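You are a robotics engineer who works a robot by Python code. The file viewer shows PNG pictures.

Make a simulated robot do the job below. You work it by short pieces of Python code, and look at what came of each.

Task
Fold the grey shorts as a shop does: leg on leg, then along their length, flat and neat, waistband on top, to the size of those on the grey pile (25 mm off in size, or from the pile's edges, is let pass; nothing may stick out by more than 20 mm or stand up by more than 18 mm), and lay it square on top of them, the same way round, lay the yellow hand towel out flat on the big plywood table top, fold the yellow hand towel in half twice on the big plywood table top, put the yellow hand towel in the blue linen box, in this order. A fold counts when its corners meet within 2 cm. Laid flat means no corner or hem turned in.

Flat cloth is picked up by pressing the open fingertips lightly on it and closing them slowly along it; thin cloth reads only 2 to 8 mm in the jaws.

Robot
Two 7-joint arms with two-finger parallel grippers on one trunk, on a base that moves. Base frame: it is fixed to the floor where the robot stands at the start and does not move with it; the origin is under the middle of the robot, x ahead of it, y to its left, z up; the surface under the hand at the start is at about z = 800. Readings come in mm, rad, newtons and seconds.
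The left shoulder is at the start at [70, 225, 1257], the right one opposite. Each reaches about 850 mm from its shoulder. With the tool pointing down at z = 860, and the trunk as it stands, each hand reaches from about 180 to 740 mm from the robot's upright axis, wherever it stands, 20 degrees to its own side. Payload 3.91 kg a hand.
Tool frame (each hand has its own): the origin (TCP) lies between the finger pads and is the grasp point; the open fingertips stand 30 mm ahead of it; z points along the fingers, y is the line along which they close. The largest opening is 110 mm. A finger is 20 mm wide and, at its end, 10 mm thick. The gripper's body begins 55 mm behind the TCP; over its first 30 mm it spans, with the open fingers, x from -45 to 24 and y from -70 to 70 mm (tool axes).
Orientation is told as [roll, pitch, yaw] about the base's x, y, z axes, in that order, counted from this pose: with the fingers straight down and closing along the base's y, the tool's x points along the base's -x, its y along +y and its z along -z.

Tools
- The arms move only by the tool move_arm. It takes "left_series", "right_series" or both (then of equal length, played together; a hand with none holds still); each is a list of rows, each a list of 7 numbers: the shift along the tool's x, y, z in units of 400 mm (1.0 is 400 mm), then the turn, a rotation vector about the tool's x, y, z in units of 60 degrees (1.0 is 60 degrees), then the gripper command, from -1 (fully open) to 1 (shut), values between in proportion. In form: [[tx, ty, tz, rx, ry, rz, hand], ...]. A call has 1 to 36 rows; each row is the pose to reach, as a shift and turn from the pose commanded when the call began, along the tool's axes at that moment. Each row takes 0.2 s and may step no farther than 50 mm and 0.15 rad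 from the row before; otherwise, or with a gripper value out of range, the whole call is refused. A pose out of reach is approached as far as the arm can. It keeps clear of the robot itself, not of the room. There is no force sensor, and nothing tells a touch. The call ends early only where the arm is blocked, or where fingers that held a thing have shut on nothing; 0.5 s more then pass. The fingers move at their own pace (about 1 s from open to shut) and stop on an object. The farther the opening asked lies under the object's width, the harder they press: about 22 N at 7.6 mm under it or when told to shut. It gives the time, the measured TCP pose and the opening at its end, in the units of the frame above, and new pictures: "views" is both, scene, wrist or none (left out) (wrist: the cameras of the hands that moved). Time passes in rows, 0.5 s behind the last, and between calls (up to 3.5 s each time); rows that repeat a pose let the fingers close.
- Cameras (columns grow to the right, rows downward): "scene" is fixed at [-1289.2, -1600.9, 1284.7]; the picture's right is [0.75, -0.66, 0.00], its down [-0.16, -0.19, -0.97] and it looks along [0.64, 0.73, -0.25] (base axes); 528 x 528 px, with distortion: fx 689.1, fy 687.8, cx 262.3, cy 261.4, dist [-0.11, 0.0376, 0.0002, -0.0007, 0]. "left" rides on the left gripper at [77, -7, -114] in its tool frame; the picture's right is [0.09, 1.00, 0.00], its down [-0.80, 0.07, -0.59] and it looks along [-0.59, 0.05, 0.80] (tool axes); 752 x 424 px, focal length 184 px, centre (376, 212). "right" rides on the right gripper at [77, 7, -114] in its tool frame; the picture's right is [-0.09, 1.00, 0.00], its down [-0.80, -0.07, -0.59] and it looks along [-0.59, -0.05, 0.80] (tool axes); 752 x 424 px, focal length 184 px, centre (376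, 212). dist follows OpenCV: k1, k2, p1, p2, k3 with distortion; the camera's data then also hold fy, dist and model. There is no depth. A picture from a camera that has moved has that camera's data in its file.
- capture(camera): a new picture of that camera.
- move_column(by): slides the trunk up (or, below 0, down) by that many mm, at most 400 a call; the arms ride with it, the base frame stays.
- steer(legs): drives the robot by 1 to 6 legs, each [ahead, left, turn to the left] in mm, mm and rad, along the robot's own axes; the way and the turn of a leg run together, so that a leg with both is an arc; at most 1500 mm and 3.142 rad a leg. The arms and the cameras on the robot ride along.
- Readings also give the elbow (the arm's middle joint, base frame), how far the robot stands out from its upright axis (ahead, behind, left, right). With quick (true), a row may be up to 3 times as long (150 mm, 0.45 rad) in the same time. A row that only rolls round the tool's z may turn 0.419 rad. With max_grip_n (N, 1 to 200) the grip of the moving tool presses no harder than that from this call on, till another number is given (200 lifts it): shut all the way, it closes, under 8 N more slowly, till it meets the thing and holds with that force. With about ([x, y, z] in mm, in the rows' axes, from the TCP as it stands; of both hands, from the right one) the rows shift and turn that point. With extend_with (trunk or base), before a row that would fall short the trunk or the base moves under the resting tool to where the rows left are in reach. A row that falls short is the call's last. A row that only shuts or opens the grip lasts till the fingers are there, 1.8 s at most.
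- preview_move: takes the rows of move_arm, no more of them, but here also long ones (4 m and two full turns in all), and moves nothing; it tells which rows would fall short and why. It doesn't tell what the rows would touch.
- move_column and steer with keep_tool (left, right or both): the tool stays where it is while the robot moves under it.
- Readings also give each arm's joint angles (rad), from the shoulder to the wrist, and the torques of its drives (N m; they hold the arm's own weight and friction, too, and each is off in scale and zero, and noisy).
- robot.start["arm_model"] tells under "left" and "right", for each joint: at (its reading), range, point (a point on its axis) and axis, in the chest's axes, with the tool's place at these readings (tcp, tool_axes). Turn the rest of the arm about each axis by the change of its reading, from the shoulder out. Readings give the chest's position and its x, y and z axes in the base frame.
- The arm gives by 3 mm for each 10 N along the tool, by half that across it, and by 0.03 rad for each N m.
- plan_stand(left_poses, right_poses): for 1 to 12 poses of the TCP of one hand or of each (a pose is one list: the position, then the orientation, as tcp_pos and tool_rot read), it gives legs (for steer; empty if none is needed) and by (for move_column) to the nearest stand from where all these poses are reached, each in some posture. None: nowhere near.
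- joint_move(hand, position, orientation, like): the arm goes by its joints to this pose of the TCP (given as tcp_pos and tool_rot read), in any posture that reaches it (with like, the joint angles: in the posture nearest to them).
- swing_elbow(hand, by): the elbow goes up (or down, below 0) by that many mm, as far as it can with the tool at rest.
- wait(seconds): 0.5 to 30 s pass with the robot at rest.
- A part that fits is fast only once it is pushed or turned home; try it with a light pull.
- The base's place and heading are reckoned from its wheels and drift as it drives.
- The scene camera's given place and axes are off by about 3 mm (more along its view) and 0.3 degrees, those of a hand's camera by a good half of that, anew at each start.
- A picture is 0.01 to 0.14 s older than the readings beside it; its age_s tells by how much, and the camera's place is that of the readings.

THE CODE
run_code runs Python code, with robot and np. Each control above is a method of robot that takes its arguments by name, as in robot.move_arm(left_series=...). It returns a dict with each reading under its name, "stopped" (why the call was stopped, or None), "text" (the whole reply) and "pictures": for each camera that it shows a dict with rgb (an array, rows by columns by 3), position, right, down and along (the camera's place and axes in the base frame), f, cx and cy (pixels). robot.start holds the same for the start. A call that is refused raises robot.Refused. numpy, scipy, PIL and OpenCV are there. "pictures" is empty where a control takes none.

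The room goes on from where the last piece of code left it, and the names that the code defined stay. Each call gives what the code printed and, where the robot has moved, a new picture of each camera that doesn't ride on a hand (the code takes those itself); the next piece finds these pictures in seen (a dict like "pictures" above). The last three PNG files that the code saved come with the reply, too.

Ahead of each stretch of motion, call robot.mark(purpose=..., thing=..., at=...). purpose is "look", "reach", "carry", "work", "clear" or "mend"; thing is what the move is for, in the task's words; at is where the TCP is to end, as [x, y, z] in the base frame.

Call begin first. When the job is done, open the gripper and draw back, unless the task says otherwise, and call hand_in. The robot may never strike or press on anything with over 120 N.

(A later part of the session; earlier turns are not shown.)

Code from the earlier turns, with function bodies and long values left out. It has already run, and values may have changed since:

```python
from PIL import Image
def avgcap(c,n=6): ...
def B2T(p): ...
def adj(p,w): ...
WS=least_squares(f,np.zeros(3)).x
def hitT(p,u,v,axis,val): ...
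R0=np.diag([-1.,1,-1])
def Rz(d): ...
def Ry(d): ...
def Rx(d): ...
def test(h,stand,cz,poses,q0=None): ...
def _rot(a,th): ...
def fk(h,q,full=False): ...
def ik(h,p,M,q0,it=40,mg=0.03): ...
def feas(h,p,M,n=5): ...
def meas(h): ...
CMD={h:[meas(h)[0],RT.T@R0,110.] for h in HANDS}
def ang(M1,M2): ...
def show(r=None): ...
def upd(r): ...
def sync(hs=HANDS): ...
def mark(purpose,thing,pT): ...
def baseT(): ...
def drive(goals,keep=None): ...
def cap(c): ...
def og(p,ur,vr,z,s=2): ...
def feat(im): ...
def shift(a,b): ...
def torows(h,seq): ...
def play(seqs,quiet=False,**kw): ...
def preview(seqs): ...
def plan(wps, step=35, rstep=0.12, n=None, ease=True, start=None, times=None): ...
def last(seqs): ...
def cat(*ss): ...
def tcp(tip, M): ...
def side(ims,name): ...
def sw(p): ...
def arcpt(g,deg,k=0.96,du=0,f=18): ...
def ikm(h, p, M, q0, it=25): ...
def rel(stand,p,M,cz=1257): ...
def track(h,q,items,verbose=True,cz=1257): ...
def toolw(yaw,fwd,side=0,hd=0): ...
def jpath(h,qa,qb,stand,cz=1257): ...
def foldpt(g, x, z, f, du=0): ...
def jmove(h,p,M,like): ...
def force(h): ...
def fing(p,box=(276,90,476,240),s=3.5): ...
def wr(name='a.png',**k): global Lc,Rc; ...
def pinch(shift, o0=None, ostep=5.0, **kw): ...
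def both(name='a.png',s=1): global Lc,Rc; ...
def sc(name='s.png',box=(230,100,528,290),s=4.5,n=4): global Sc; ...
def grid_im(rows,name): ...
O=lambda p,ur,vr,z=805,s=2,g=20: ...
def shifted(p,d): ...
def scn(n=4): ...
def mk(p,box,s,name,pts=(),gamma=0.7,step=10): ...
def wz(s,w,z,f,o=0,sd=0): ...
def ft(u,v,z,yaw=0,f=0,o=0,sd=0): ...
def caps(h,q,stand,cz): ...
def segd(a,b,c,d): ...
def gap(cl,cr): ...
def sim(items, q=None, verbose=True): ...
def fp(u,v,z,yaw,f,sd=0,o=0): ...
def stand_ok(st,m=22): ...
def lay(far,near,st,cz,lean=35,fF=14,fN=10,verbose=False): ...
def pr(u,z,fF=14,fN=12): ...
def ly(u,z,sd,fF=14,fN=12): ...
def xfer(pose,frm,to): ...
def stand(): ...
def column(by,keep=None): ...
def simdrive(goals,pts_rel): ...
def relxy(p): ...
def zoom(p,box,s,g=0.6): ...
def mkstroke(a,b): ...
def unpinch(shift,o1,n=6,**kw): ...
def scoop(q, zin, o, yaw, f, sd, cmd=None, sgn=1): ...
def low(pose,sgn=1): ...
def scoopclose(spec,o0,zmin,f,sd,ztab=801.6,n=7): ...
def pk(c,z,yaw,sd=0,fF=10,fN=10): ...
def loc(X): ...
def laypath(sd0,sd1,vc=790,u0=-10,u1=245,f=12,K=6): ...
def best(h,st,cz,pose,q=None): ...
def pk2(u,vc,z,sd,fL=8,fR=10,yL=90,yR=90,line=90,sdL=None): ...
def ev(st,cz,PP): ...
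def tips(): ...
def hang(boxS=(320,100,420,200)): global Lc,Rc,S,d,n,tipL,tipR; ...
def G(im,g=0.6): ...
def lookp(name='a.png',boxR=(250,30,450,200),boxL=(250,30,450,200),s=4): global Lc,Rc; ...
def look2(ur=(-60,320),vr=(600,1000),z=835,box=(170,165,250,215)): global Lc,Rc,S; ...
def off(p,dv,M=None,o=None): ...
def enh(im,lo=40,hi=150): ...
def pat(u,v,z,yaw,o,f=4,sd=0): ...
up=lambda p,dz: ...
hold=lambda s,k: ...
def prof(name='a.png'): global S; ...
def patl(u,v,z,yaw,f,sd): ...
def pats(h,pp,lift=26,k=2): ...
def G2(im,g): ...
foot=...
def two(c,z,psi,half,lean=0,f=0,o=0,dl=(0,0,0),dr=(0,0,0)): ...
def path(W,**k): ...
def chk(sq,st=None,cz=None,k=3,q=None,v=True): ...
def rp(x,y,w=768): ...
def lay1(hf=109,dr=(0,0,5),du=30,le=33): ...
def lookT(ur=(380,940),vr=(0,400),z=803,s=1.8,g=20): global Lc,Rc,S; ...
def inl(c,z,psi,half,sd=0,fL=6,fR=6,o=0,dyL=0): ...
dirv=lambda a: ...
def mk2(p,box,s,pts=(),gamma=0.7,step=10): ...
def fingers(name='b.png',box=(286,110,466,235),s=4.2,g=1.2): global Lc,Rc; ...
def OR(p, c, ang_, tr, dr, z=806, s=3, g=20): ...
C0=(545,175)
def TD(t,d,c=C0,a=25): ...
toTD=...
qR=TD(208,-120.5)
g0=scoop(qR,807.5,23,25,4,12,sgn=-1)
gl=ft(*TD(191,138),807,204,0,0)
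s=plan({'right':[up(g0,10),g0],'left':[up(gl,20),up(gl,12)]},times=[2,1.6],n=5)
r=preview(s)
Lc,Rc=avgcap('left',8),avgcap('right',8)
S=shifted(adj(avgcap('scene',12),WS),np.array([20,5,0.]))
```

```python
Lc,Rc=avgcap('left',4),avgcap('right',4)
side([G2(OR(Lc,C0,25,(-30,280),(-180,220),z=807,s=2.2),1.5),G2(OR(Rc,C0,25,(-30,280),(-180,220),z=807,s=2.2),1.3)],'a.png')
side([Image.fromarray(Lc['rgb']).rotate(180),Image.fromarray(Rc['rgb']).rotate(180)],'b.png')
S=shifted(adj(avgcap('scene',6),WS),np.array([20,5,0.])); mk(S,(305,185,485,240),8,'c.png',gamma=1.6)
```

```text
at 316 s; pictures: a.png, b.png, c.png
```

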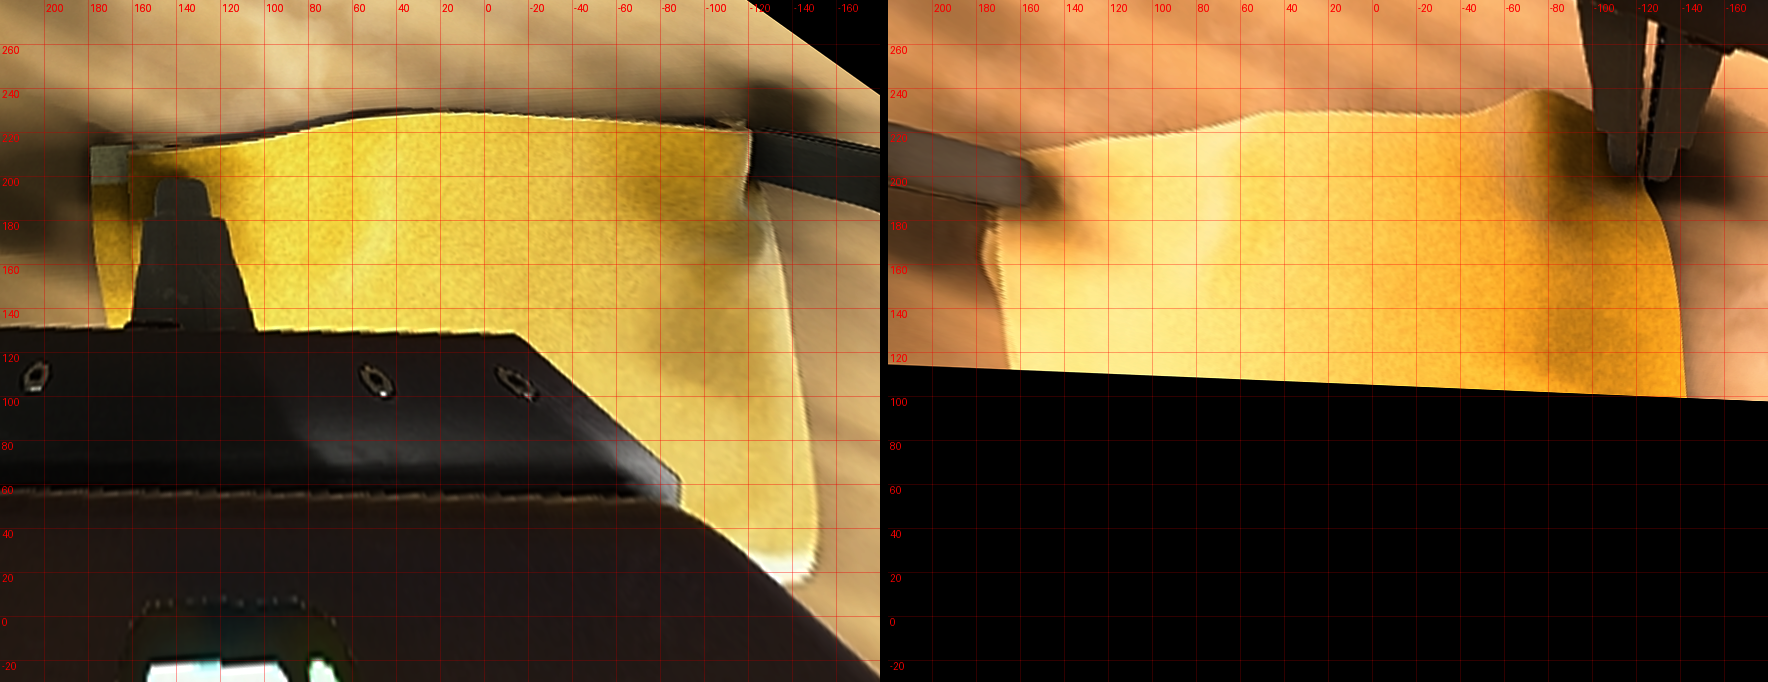

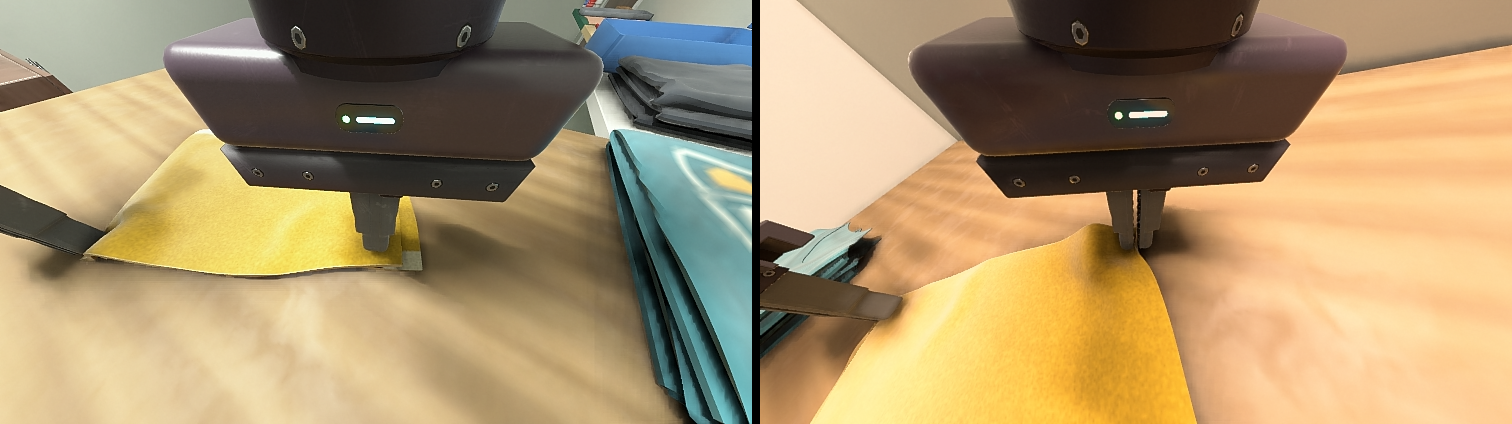

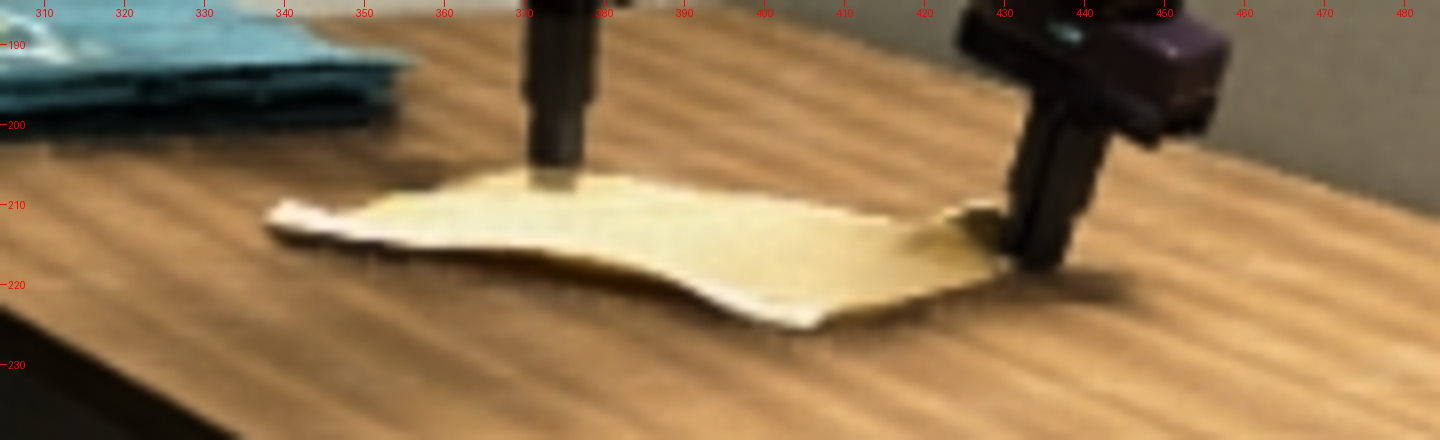

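```python
sync()
dD=np.append(dirv(115),0)
r0=tuple(CMD['right']); l0=tuple(CMD['left'])
print(r0[0],r0[2],l0[0],l0[2])
print('foot r',np.array(foot((r0[0],r0[1],3.4)))[:,2].round(1))
print([toTD(x[:2]).round(1) for x in foot((r0[0],r0[1],3.4))])
print('foot gl',np.array(foot(gl))[:,2].round(1))
```

```text
[787.65780031 143.46738171 836.        ] 1.5 [659.86499457 380.80167928 848.        ] 0.0
foot r [804.6 807.6 808.6 811.5 803.3 806.2 807.2 810.2]
[array([ 218.7, -133.7]), array([ 218.7, -124.2]), array([ 218.7, -120.9]), array([ 218.8, -111.4]), array([ 198.7, -133.2]), array([ 198.8, -123.7]), array([ 198.8, -120.4]), array([ 198.8, -110.9])]
foot gl [807. 807. 807. 807. 807. 807. 807. 807.]
at 316 s; pictures: none, as the robot has not moved
```

```python
ra=ft(*TD(208.5,-118),809,25,3,1.5,9)
rb=ft(*TD(208.5,-114),809,25,2,1.5,3)
rc=ft(*TD(208.5,-113.5),805.8,25,2,1.5,2)
print(ra[1][:,2],r0[1][:,2])
sq=plan({'right':[ra,rb,rc],'left':[up(gl,7),up(gl,3.5),up(gl,-0.1)]},times=[1.5,1.5,1.5],n=5)
preview(sq)
mark('mend','yellow hand towel: even out the top layer of the first fold',rc[0])
play(sq)
Lc,Rc=avgcap('left',4),avgcap('right',4)
side([G2(OR(Lc,C0,25,(100,280),(-180,220),z=807,s=2.2),1.5),G2(OR(Rc,C0,25,(100,280),(-180,220),z=807,s=2.2),1.3)],'a.png')
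side([mk2(Lc,(330,110,752,260),2.2,gamma=1.3).rotate(180),mk2(Rc,(300,110,722,260),2.2,gamma=1.3).rotate(180)],'b.png')
```

```text
[-0.01858897  0.1637016  -0.98633475] [-0.05868745  0.29681922 -0.9531286 ]
preview: every row is in reach
!! STOP clock: 316.8
left_tcp_pos: [755.5, 93.1, 839.9]
left_tool_rot: [0.003, 0.005, -3.122]
left_opening: 0.0
left_joint angles: [1.606, 0.599, -2.059, 1.569, -1.096, 0.019, -0.187]
left_joint torques: [15.37, -0.79, 6.87, 0.18, -0.09, 0.06, -0.03]
left_elbow: [672.0, 338.0, 1236.0]
right_tcp_pos: [780.1, -158.9, 839.5]
right_tool_rot: [0.054, -0.033, 0.031]
right_opening: 0.6
right_joint angles: [1.388, -0.101, -1.808, 0.452, -1.262, 0.159, 1.738]
right_joint torques: [19.77, -0.56, 3.43, -0.92, -0.02, 0.3, -0.06]
right_elbow: [487.9, -187.0, 1178.0]
left joints allow a turn about the tool's z of: [2.967, -3.316]
right joints allow a turn about the tool's z of: [1.571, -5.411]
trunk travel left (down, up): [-731.0, 209.0]
robot x, y, heading: [224.5, 117.0, -0.4]
stands out: [670.0, 260.0, 460.0, 280.0]
chest position: [229.2, 113.3, 1236.3]
chest axes: [[0.9228, -0.3853, -0.005], [0.3853, 0.9228, -0.0013], [0.0051, -0.0007, 1.0]]
stopped in row 4 (right hand): the held thing left the tool; the commanded pose is now the measured one
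t 316.8 stopped: stopped in row 4 (right hand): the held thing left the tool; the commanded pose is now the measured one | base T [160.9 195.4] 0.1 chest z 1236.3
  left [659.1 380.9 839.9] err [-0.7  0.1  3. ] [-0.  -0.3  0.1] open 0.0 q [ 1.61  0.6  -2.06  1.57 -1.1   0.02 -0.19] elb [ 487.  574. 1236.]
  right [780.2 158.5 839.5] err [-1.3 -0.3  3.4] [ 0.9  0.6 -0.1] open 0.6 q [ 1.39 -0.1  -1.81  0.45 -1.26  0.16  1.74] elb [ 522.   19. 1178.]
Traceback (most recent call last):
  File "code159", line 9, in <module>
    play(sq)
    ~~~~^^^^
  File "code11", line 20, in play
    raise RuntimeError('move stopped')
RuntimeError: move stopped
at 317 s; pictures: scene
```

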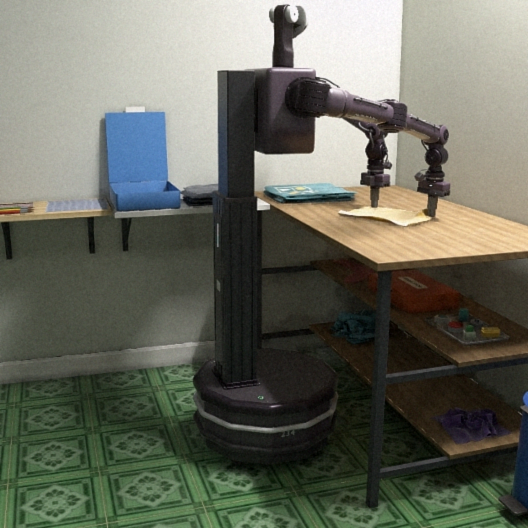

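```python
sync()
Lc,Rc=avgcap('left',4),avgcap('right',4)
side([G2(OR(Lc,C0,25,(100,280),(-180,220),z=807,s=2.2),1.5),G2(OR(Rc,C0,25,(100,280),(-180,220),z=807,s=2.2),1.3)],'a.png')
side([mk2(Lc,(330,110,752,260),2.2,gamma=1.3).rotate(180),mk2(Rc,(300,110,722,260),2.2,gamma=1.3).rotate(180)],'b.png')
S=shifted(adj(avgcap('scene',6),WS),np.array([20,5,0.])); mk(S,(305,185,485,240),8,'c.png',gamma=1.6)
print([ (toTD(t[:2]).round(1),t[2].round(1)) for t in tips()])
```

```text
[(array([190.5, 138.3]), np.float64(809.9)), (array([ 207.2, -112.7]), np.float64(809.6))]
at 317 s; pictures: a.png, b.png, c.png
```

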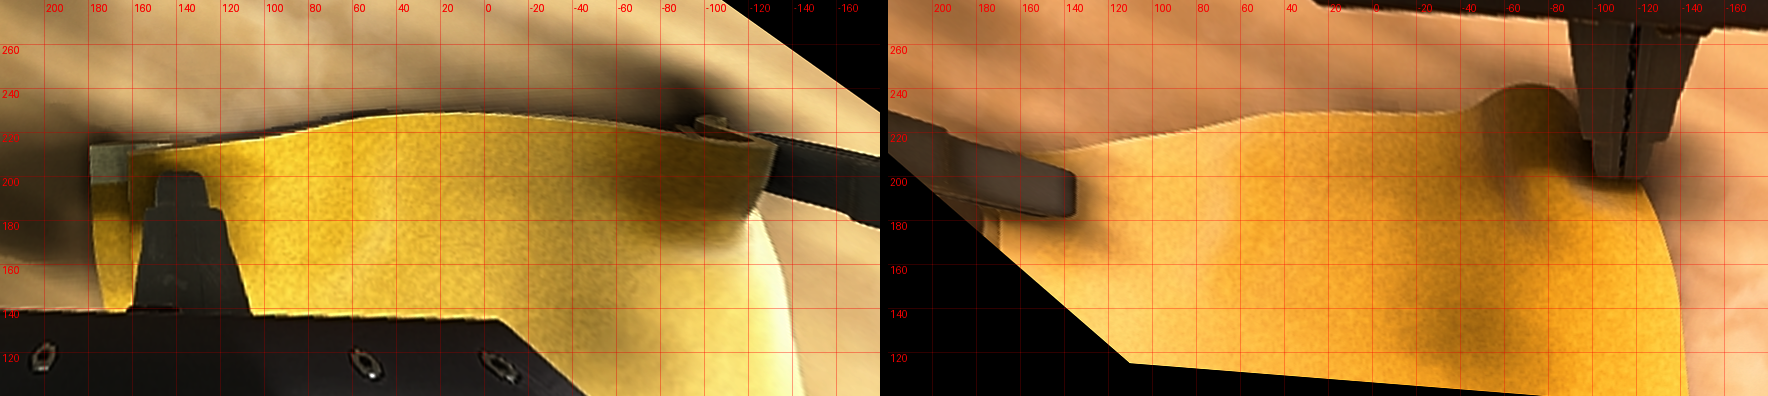

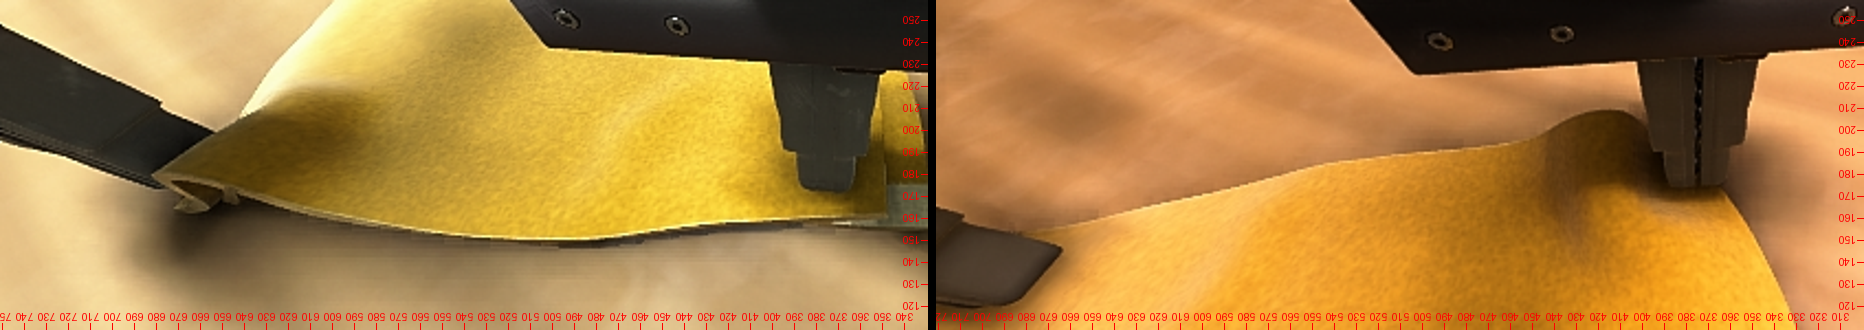

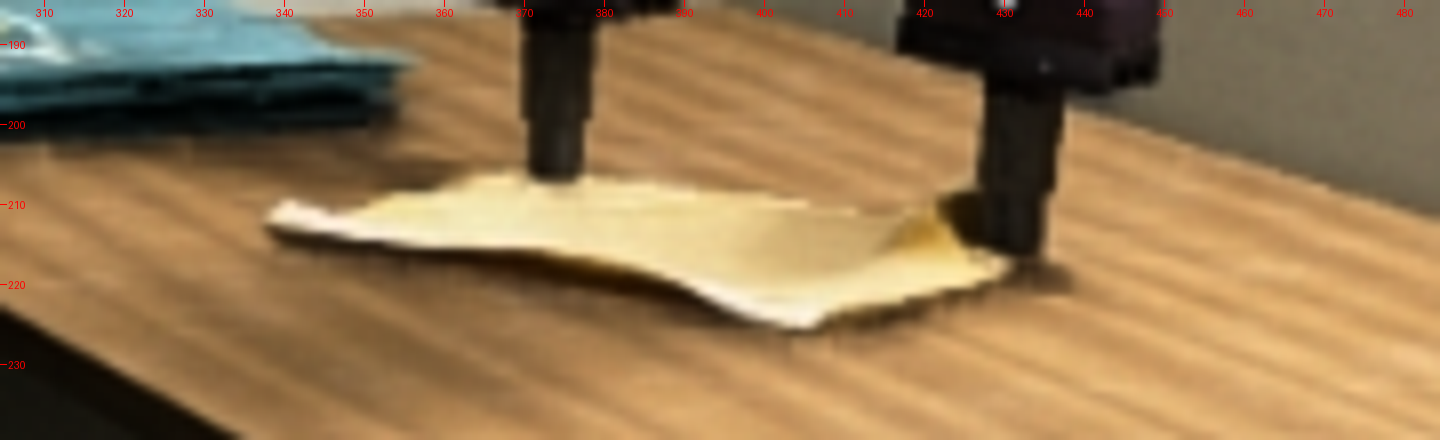

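```python
rc=ft(*TD(207.5,-113),806.3,25,2,0,1)
la=up(gl,-0.1)
sq={'right':[rc]*7,'left':[la,la]+[off(la,dD*x) for x in (3,6,9,12,14)]}
mark('mend','yellow hand towel: slide the top layer over the lower one',sq['left'][-1][0])
play(sq)
Lc,Rc=avgcap('left',4),avgcap('right',4)
side([G2(OR(Lc,C0,25,(100,280),(-180,220),z=807,s=2.2),1.5),G2(OR(Rc,C0,25,(100,280),(-180,220),z=807,s=2.2),1.3)],'a.png')
side([mk2(Lc,(330,110,752,260),2.2,gamma=1.3).rotate(180),mk2(Rc,(300,110,722,260),2.2,gamma=1.3).rotate(180)],'b.png')
S=shifted(adj(avgcap('scene',6),WS),np.array([20,5,0.])); mk(S,(305,185,485,240),8,'c.png',gamma=1.6)
print([ (toTD(t[:2]).round(1),t[2].round(1)) for t in tips()])
```

```text
t 319.1 stopped: None | base T [160.9 195.4] 0.1 chest z 1236.3
  left [654.5 392.7 838.1] err [ 0.6 -0.7  1.2] [-0.1 -0.   0. ] open 0.0 q [ 1.61  0.64 -2.07  1.58 -1.09  0.02 -0.21] elb [ 480.  583. 1236.]
  right [781.2 158.2 837.3] err [ 1.1 -1.2  0.7] [-0.  -0.1 -0.1] open 0.6 q [ 1.38 -0.12 -1.82  0.45 -1.26  0.13  1.75] elb [ 521.   24. 1177.]
[(array([191., 152.]), np.float64(806.9)), (array([ 207.5, -113. ]), np.float64(806.6))]
at 319 s; pictures: scene, a.png, b.png, c.png
```

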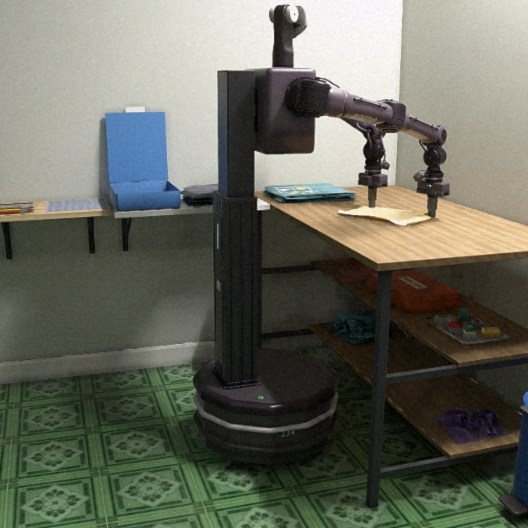

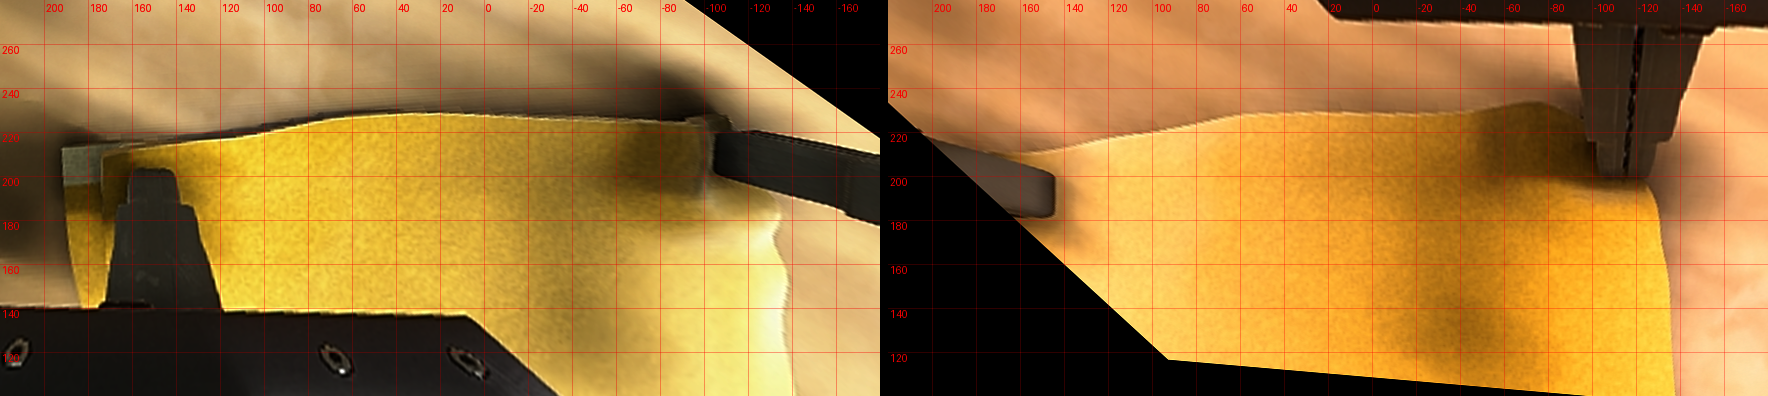

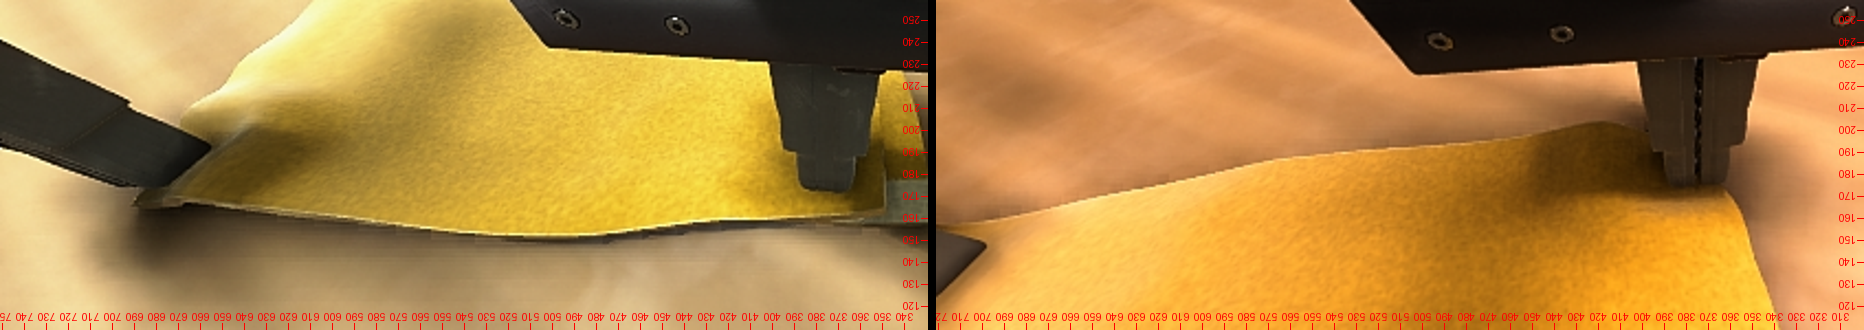

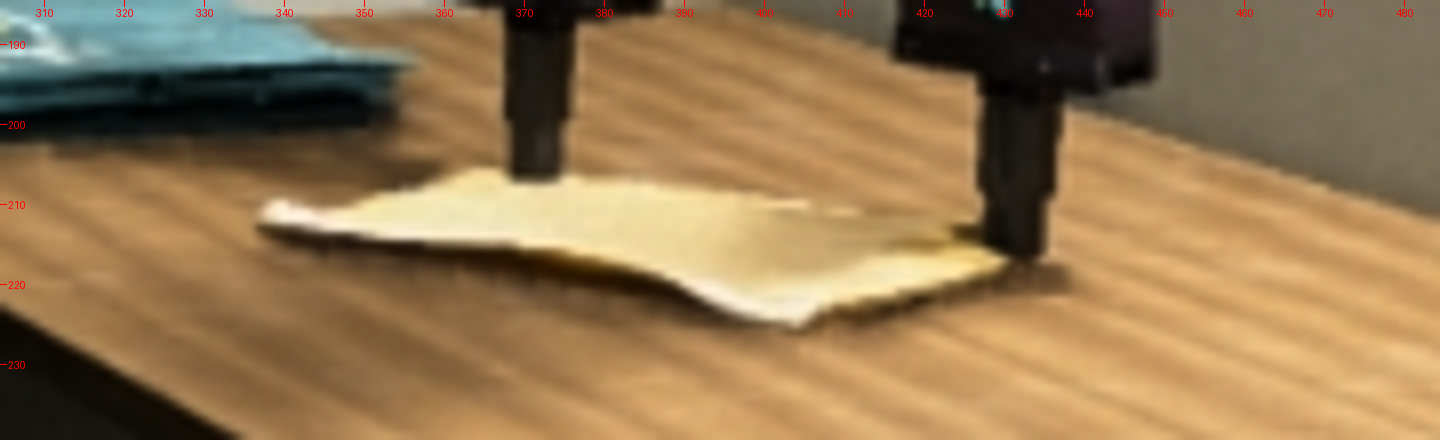

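```python
def rp(d_o,zlow,o,sd,t=208,f=1,yaw=25):
    # right hand: outer finger's pad at d_o, its lowest corner at zlow
    M=Rz(yaw)@Rx(sd)@Ry(-f)@R0; y=M[:,1]
    tip=np.append(TD(t,d_o),0)+y*o/2; tip[2]=0
    p=(tip-30*M[:,2],M,o); z=min(x[2] for x in foot(p)); return (p[0]+[0,0,zlow-z],M,o)
a=rp(-126,812,13,8); b=rp(-134,808,19,16); c=rp(-135,803.5,19,16)
print([(toTD(x[:2]).round(1).tolist(),x[2].round(1)) for x in foot(c)])
sq=plan({'right':[a,b,c]},times=[2,2,1.5],n=6)
preview(sq)
mark('mend','yellow hand towel: push the top layer\'s edge flush',c[0])
play(sq)
Lc,Rc=avgcap('left',4),avgcap('right',4)
side([G2(OR(Lc,C0,25,(100,280),(-180,220),z=806,s=2.2),1.5),G2(OR(Rc,C0,25,(100,280),(-180,220),z=806,s=2.2),1.3)],'a.png')
side([mk2(Lc,(570,130,730,230),5.5,gamma=1.0).rotate(180),mk2(Rc,(320,130,480,230),5.5,gamma=1.0).rotate(180)],'b.png')
S=shifted(adj(avgcap('scene',6),WS),np.array([20,5,0.])); mk(S,(305,185,485,240),8,'c.png',gamma=1.6)
```

```text
[([218.0, -144.7], np.float64(803.8)), ([218.0, -135.0], np.float64(806.6)), ([218.0, -116.8], np.float64(811.8)), ([218.0, -107.2], np.float64(814.6)), ([198.0, -144.6], np.float64(803.5)), ([198.0, -135.0], np.float64(806.3)), ([198.0, -116.7], np.float64(811.5)), ([198.0, -107.1], np.float64(814.2))]
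preview: every row is in reach
t 320.8 stopped: None | base T [160.9 195.4] 0.1 chest z 1236.7
  left [654.4 392.9 837.9] err [ 0.5 -0.6  1. ] [-0.1 -0.   0.1] open 0.0 q [ 1.61  0.64 -2.07  1.58 -1.09  0.02 -0.21] elb [ 480.  583. 1236.]
  right [790.8 139.4 838.1] err [ 1.1 -1.7  0.2] [-0.2 -0.1 -0.1] open 18.6 q [ 1.4  -0.12 -2.21  0.33 -1.07  0.78  1.82] elb [ 521.   22. 1176.]
at 321 s; pictures: scene, a.png, b.png, c.png
```

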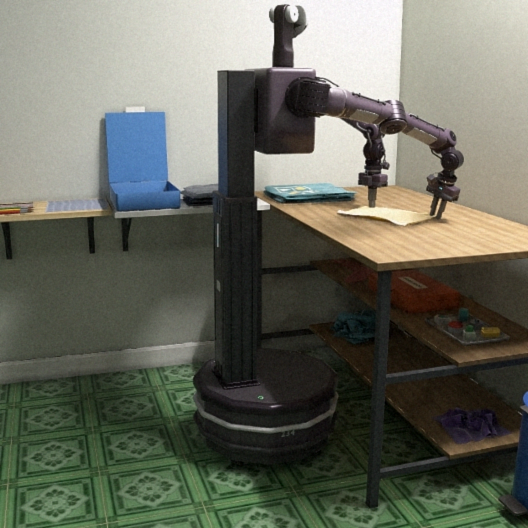

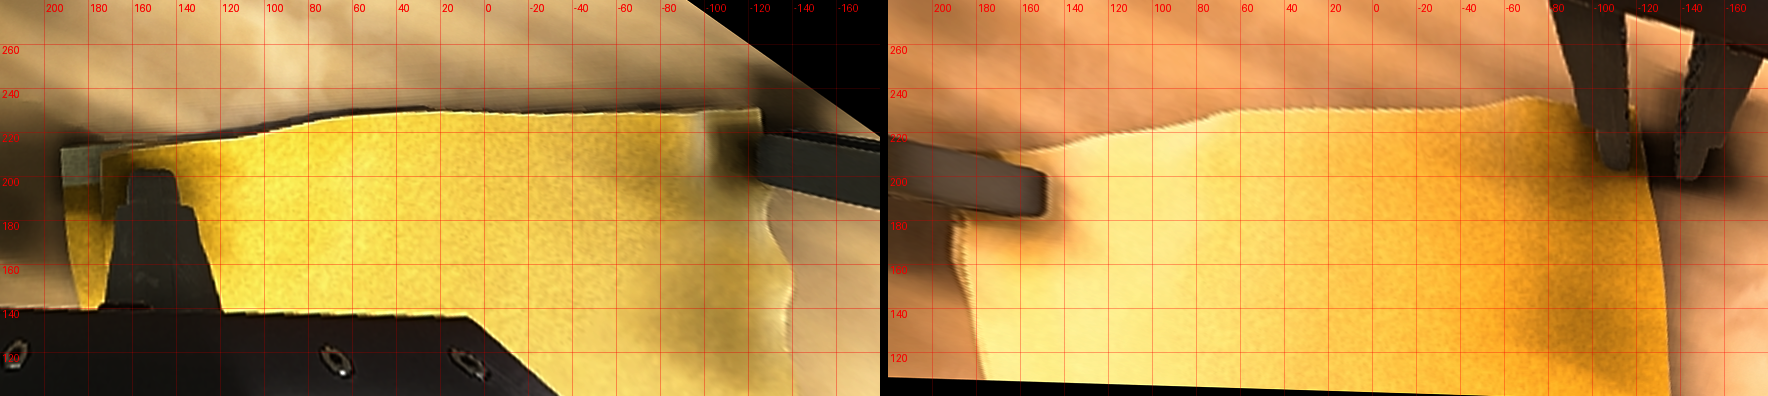

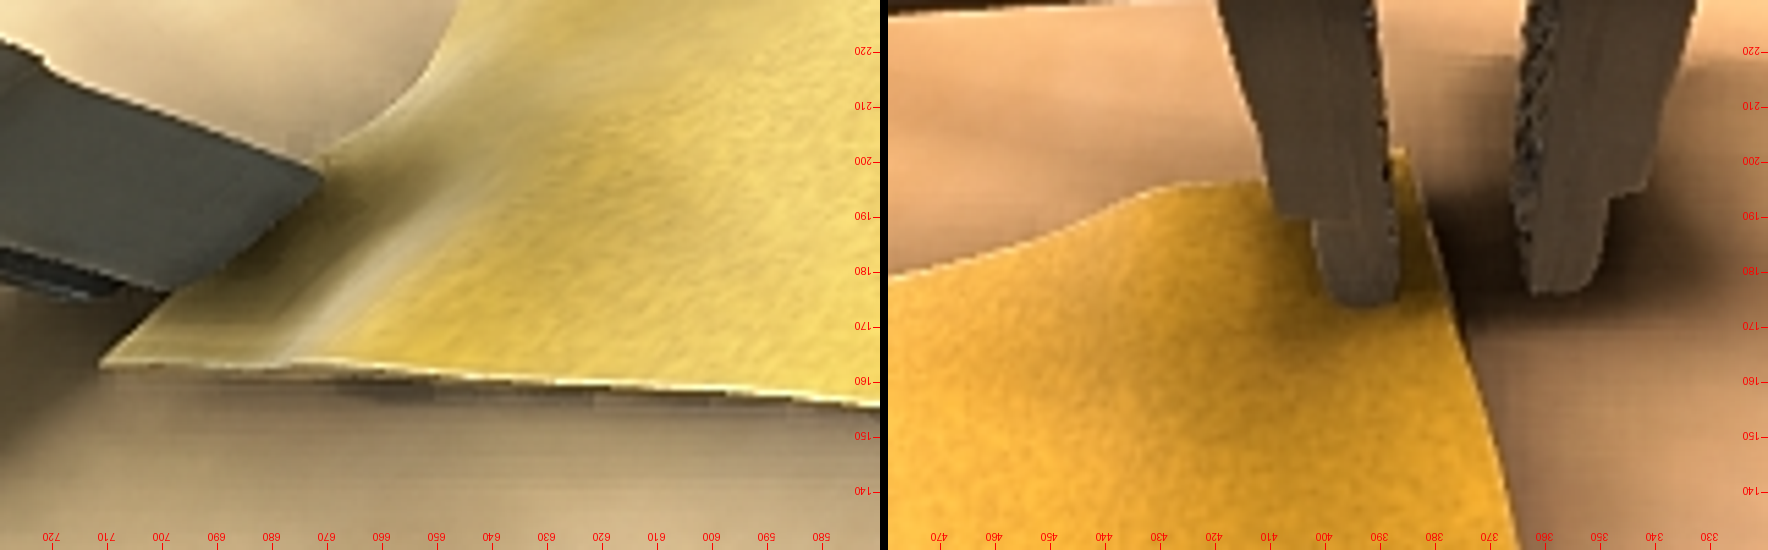

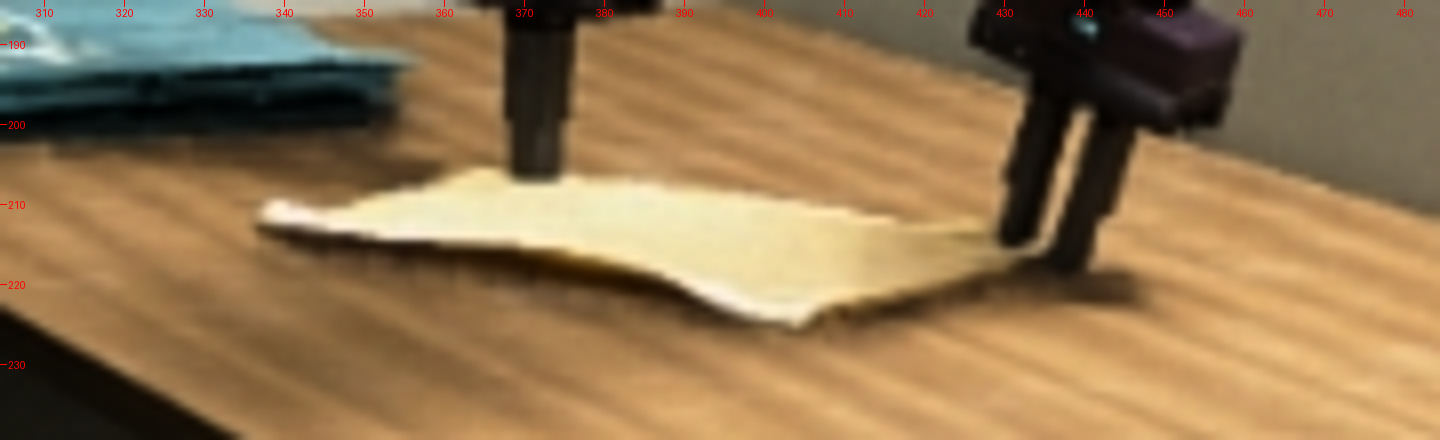

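```python
W=[rp(-128,802.8,19,13,t=213),rp(-118,802.8,19,12,t=213),rp(-104.5,803.0,19,12,t=213)]
sq=plan({'right':W},times=[2,2,3],n=7,ease=False)
mark('mend','yellow hand towel: push the top layer\'s edge flush',W[-1][0])
play(sq)
Lc,Rc=avgcap('left',4),avgcap('right',4)
side([G2(OR(Lc,C0,25,(100,280),(-180,220),z=806,s=2.2),1.5),G2(OR(Rc,C0,25,(100,280),(-180,220),z=806,s=2.2),1.3)],'a.png')
side([mk2(Lc,(570,130,730,230),5.5,gamma=1.0).rotate(180),mk2(Rc,(320,130,480,230),5.5,gamma=1.0).rotate(180)],'b.png')
S=shifted(adj(avgcap('scene',6),WS),np.array([20,5,0.])); mk(S,(305,185,485,240),8,'c.png',gamma=1.6)
```

```text
t 322.6 stopped: None | base T [160.9 195.4] 0.1 chest z 1236.7
  left [654.4 392.9 837.9] err [ 0.5 -0.6  1. ] [-0.1 -0.   0. ] open 0.0 q [ 1.6   0.64 -2.07  1.58 -1.09  0.02 -0.21] elb [ 480.  583. 1236.]
  right [781.2 171.2 836.7] err [ 0.8 -1.7  0.1] [ 0.  -0.1  0.1] open 18.6 q [ 1.44 -0.14 -2.19  0.46 -1.04  0.65  1.93] elb [ 522.   26. 1187.]
at 323 s; pictures: scene, a.png, b.png, c.png
```

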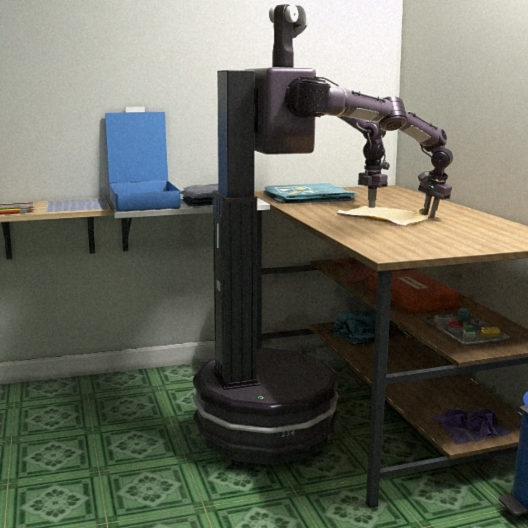

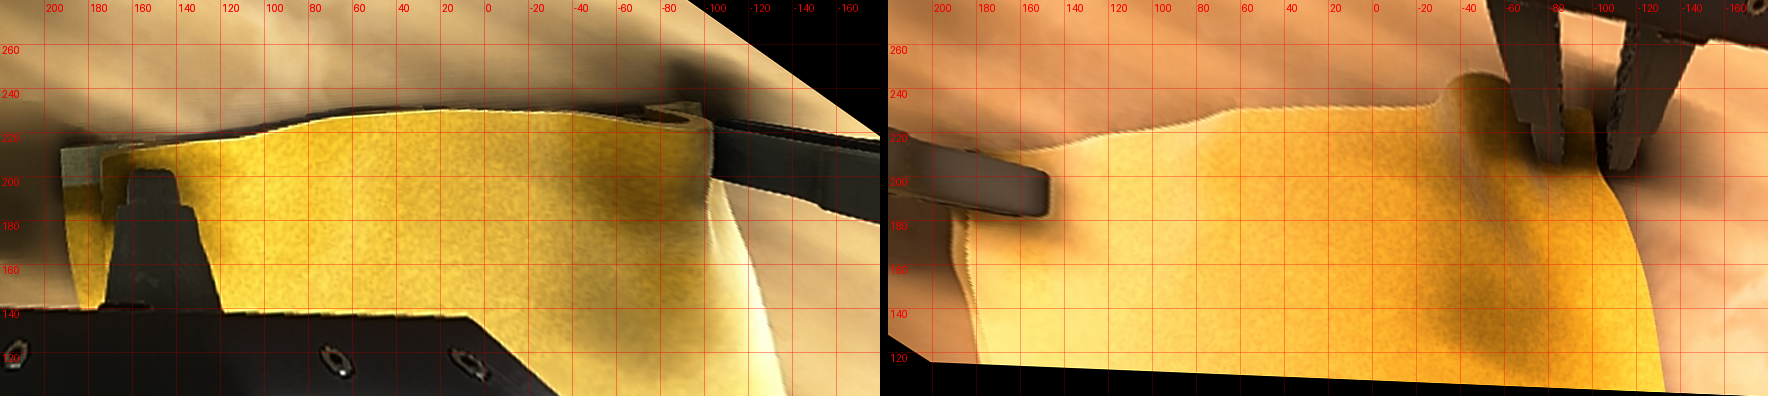

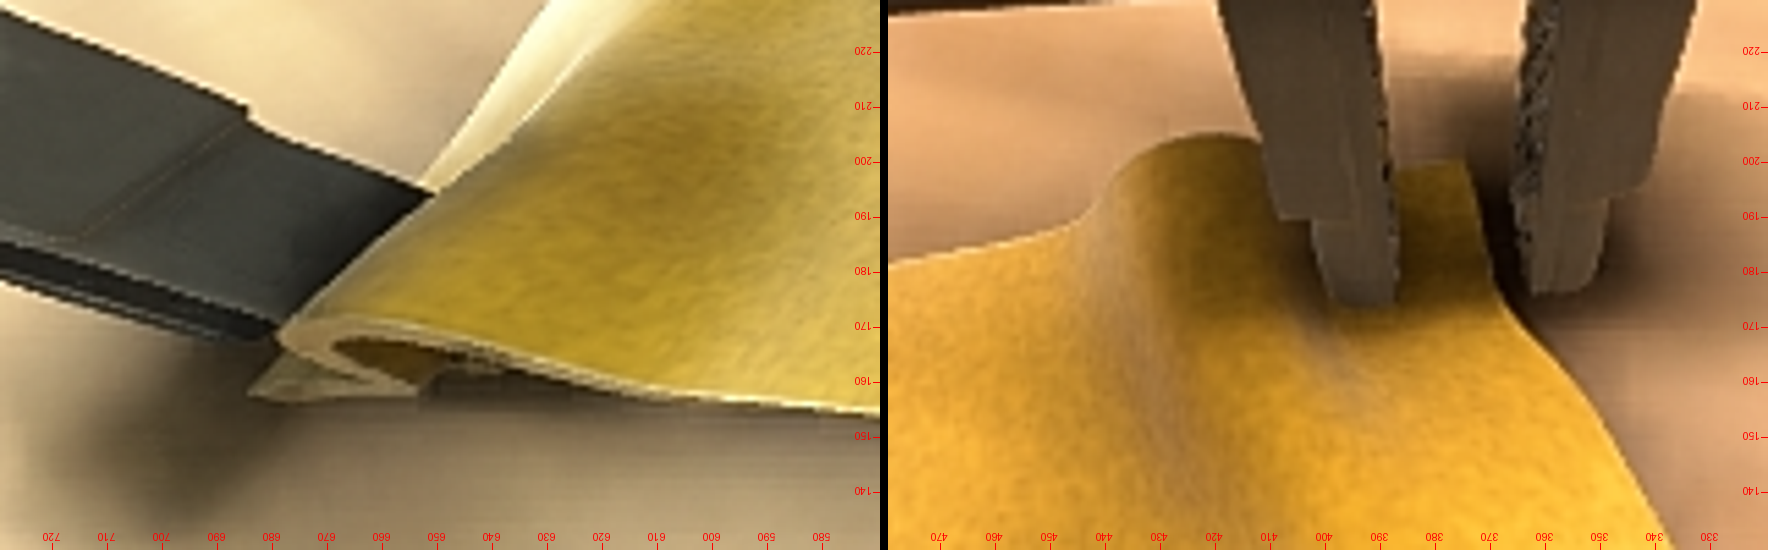

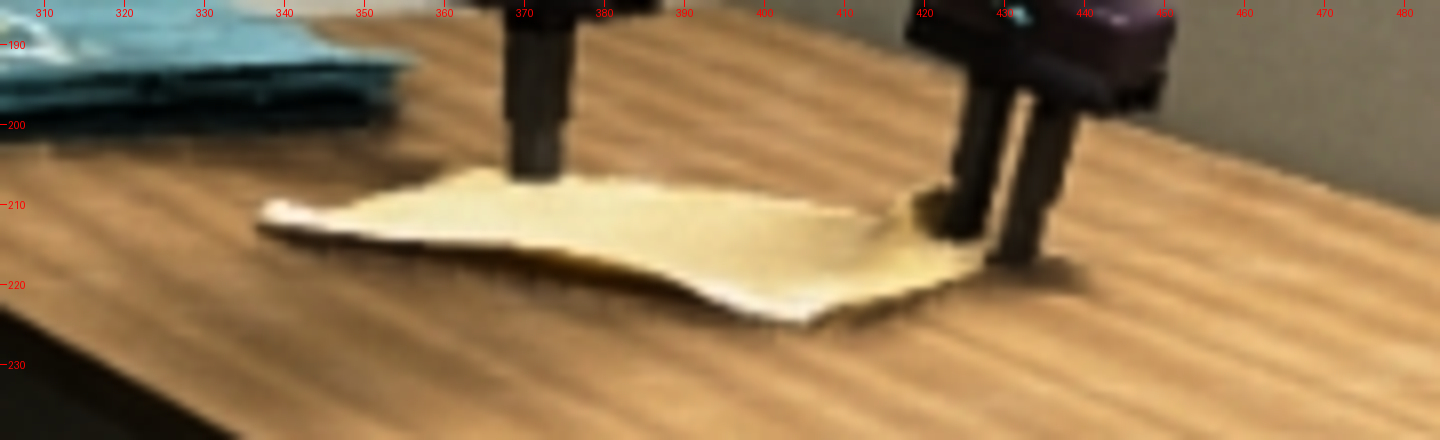

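```python
Lc,Rc=avgcap('left',12),avgcap('right',12)
side([mk2(Lc,(600,145,700,190),17,gamma=0.75).rotate(180)],'a.png')
side([mk2(Rc,(345,160,415,215),16,gamma=0.5).rotate(180)],'b.png')
for px in [(684,158),(654,158),(678,168),(662,161),(645,163)]:
    print(px,[toTD(hitT(Lc,*px,2,z)[:2]).round(1) for z in (803,807,815,822)])
print(toTD(B2T(Lc['position'])[:2]),B2T(Lc['position'])[2])
```

```text
(684, 158) [array([ 232.5, -103.2]), array([233.5, -96.2]), array([235.5, -82.3]), array([237.2, -70.1])]
(654, 158) [array([230.8, -78.2]), array([231.8, -71.9]), array([233.9, -59.3]), array([235.6, -48.3])]
(678, 168) [array([ 224. , -107.4]), array([ 225.2, -100.3]), array([227.7, -86.1]), array([229.8, -73.7])]
(662, 161) [array([228.9, -87.4]), array([229.9, -80.9]), array([232.1, -67.8]), array([234. , -56.3])]
(645, 163) [array([226.2, -74.8]), array([227.4, -68.6]), array([229.7, -56.1]), array([231.7, -45.3])]
[268.86450919 156.27207635] 951.9
at 323 s; pictures: a.png, b.png
```

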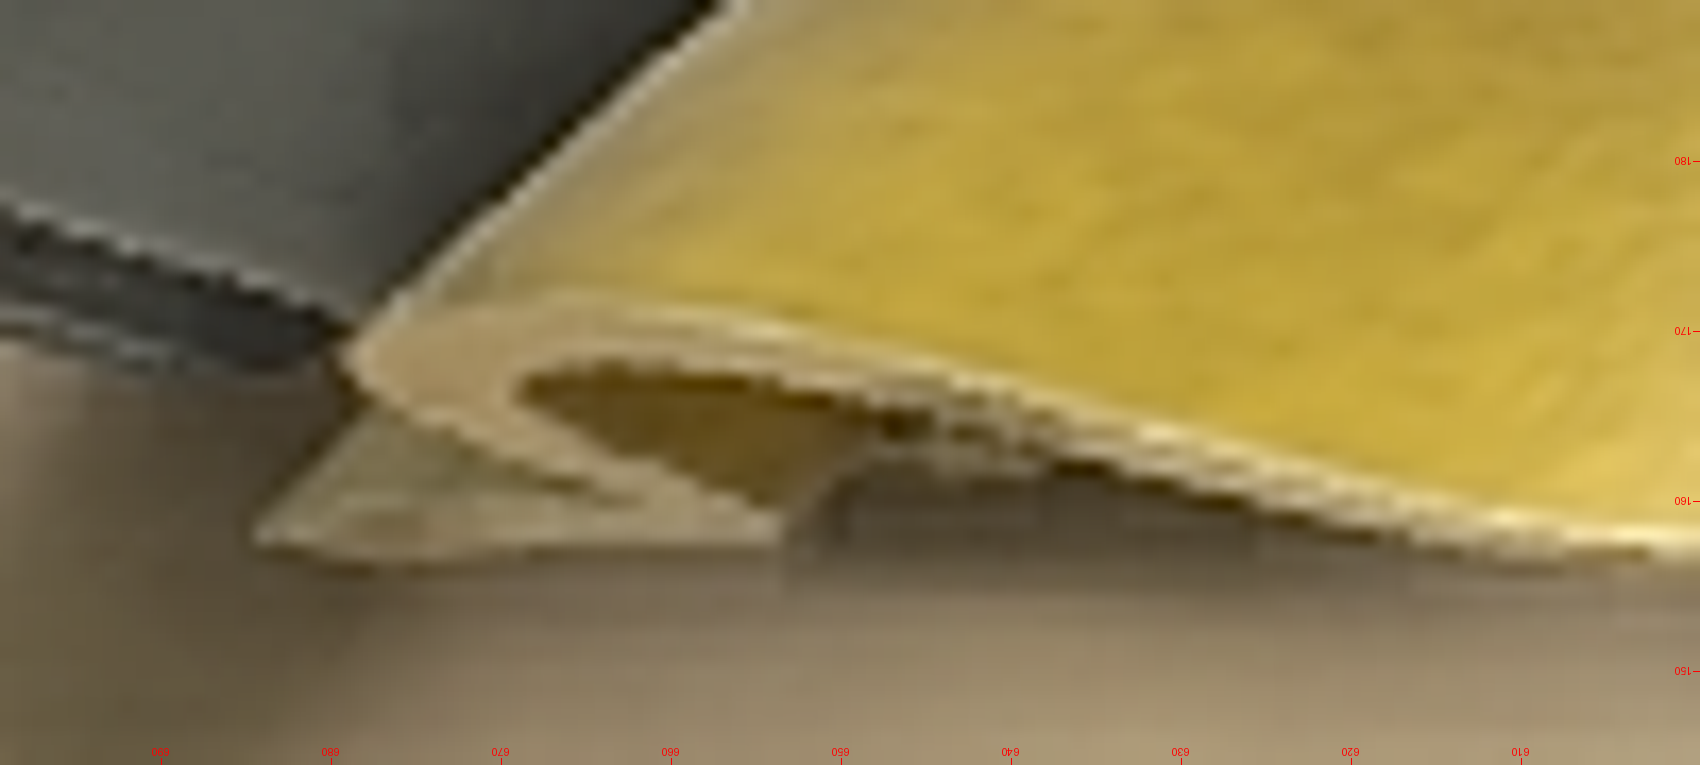

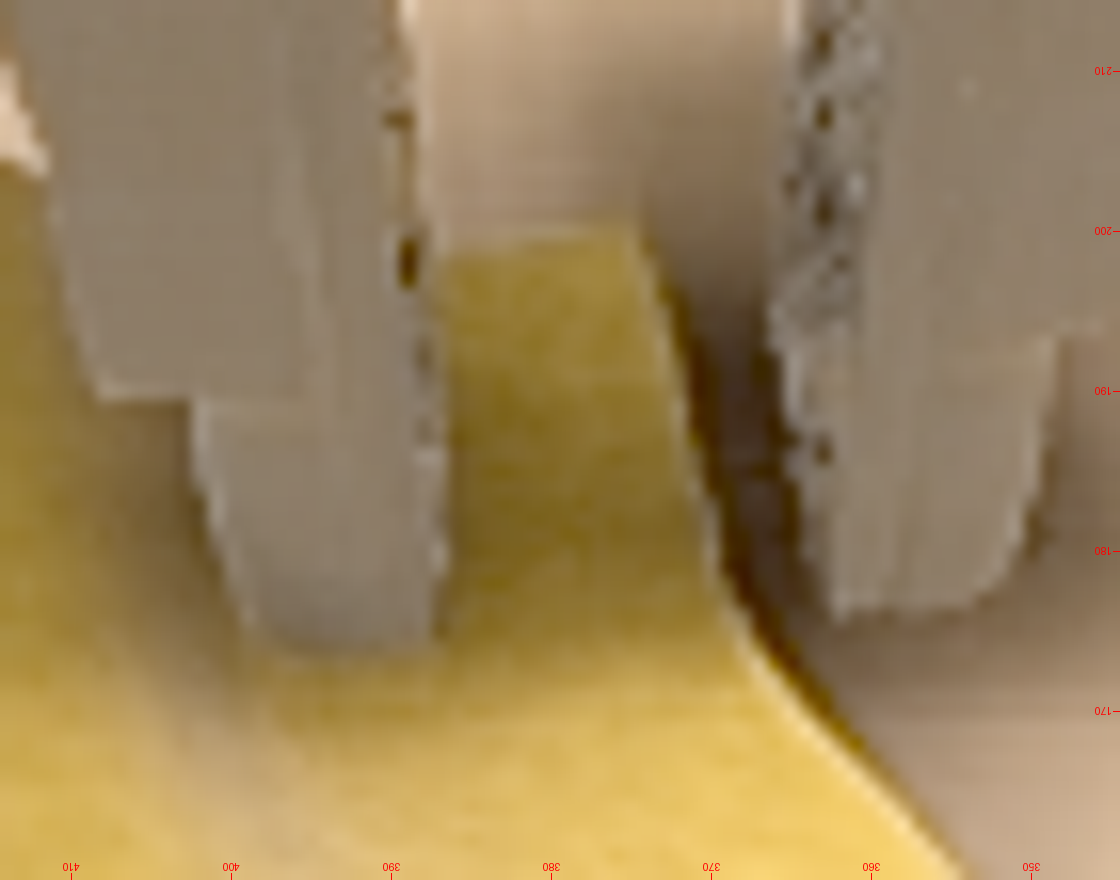

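```python
pin=rp(-106,802.4,19,4.5,t=213,f=0.5)
print([(toTD(x[:2]).round(1).tolist(),x[2].round(1)) for x in foot(pin)])
l1=tuple(CMD['left'])
s1=plan({'right':[pin],'left':[l1]},n=3)
s2={'right':[pin]*7,'left':[off(l1,dD*x) for x in (2,6,10,14,18,21,24)]}
mark('mend','yellow hand towel: slide the top layer over the lower one',s2['left'][-1][0])
play(cat(s1,s2))
Lc,Rc=avgcap('left',4),avgcap('right',4)
side([G2(OR(Lc,C0,25,(100,280),(-160,240),z=806,s=2.2),1.5),G2(OR(Rc,C0,25,(100,280),(-160,240),z=806,s=2.2),1.3)],'a.png')
side([mk2(Lc,(330,110,752,260),2.2,gamma=1.3).rotate(180),mk2(Rc,(320,130,480,230),5.5,gamma=1.0).rotate(180)],'b.png')
S=shifted(adj(avgcap('scene',6),WS),np.array([20,5,0.])); mk(S,(305,185,485,240),8,'c.png',gamma=1.6)
```

```text
[([223.0, -116.0], np.float64(802.6)), ([223.0, -106.0], np.float64(803.4)), ([223.0, -87.1], np.float64(804.8)), ([223.0, -77.1], np.float64(805.6)), ([203.0, -116.0], np.float64(802.4)), ([203.0, -106.0], np.float64(803.2)), ([203.0, -87.1], np.float64(804.7)), ([203.0, -77.1], np.float64(805.5))]
t 325.0 stopped: None | base T [160.9 195.4] 0.1 chest z 1236.7
  left [644.6 413.7 838. ] err [ 0.9 -1.5  1.1] [-0.1 -0.2  0. ] open 0.0 q [ 1.61  0.71 -2.08  1.63 -1.08  0.   -0.24] elb [ 468.  600. 1237.]
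  right [780.4 173.9 835.1] err [ 0.8 -1.3  1.2] [ 0.3 -0.1  0.2] open 18.8 q [ 1.44 -0.2  -2.24  0.45 -1.08  0.57  1.97] elb [ 519.   44. 1188.]
at 325 s; pictures: scene, a.png, b.png, c.png
```

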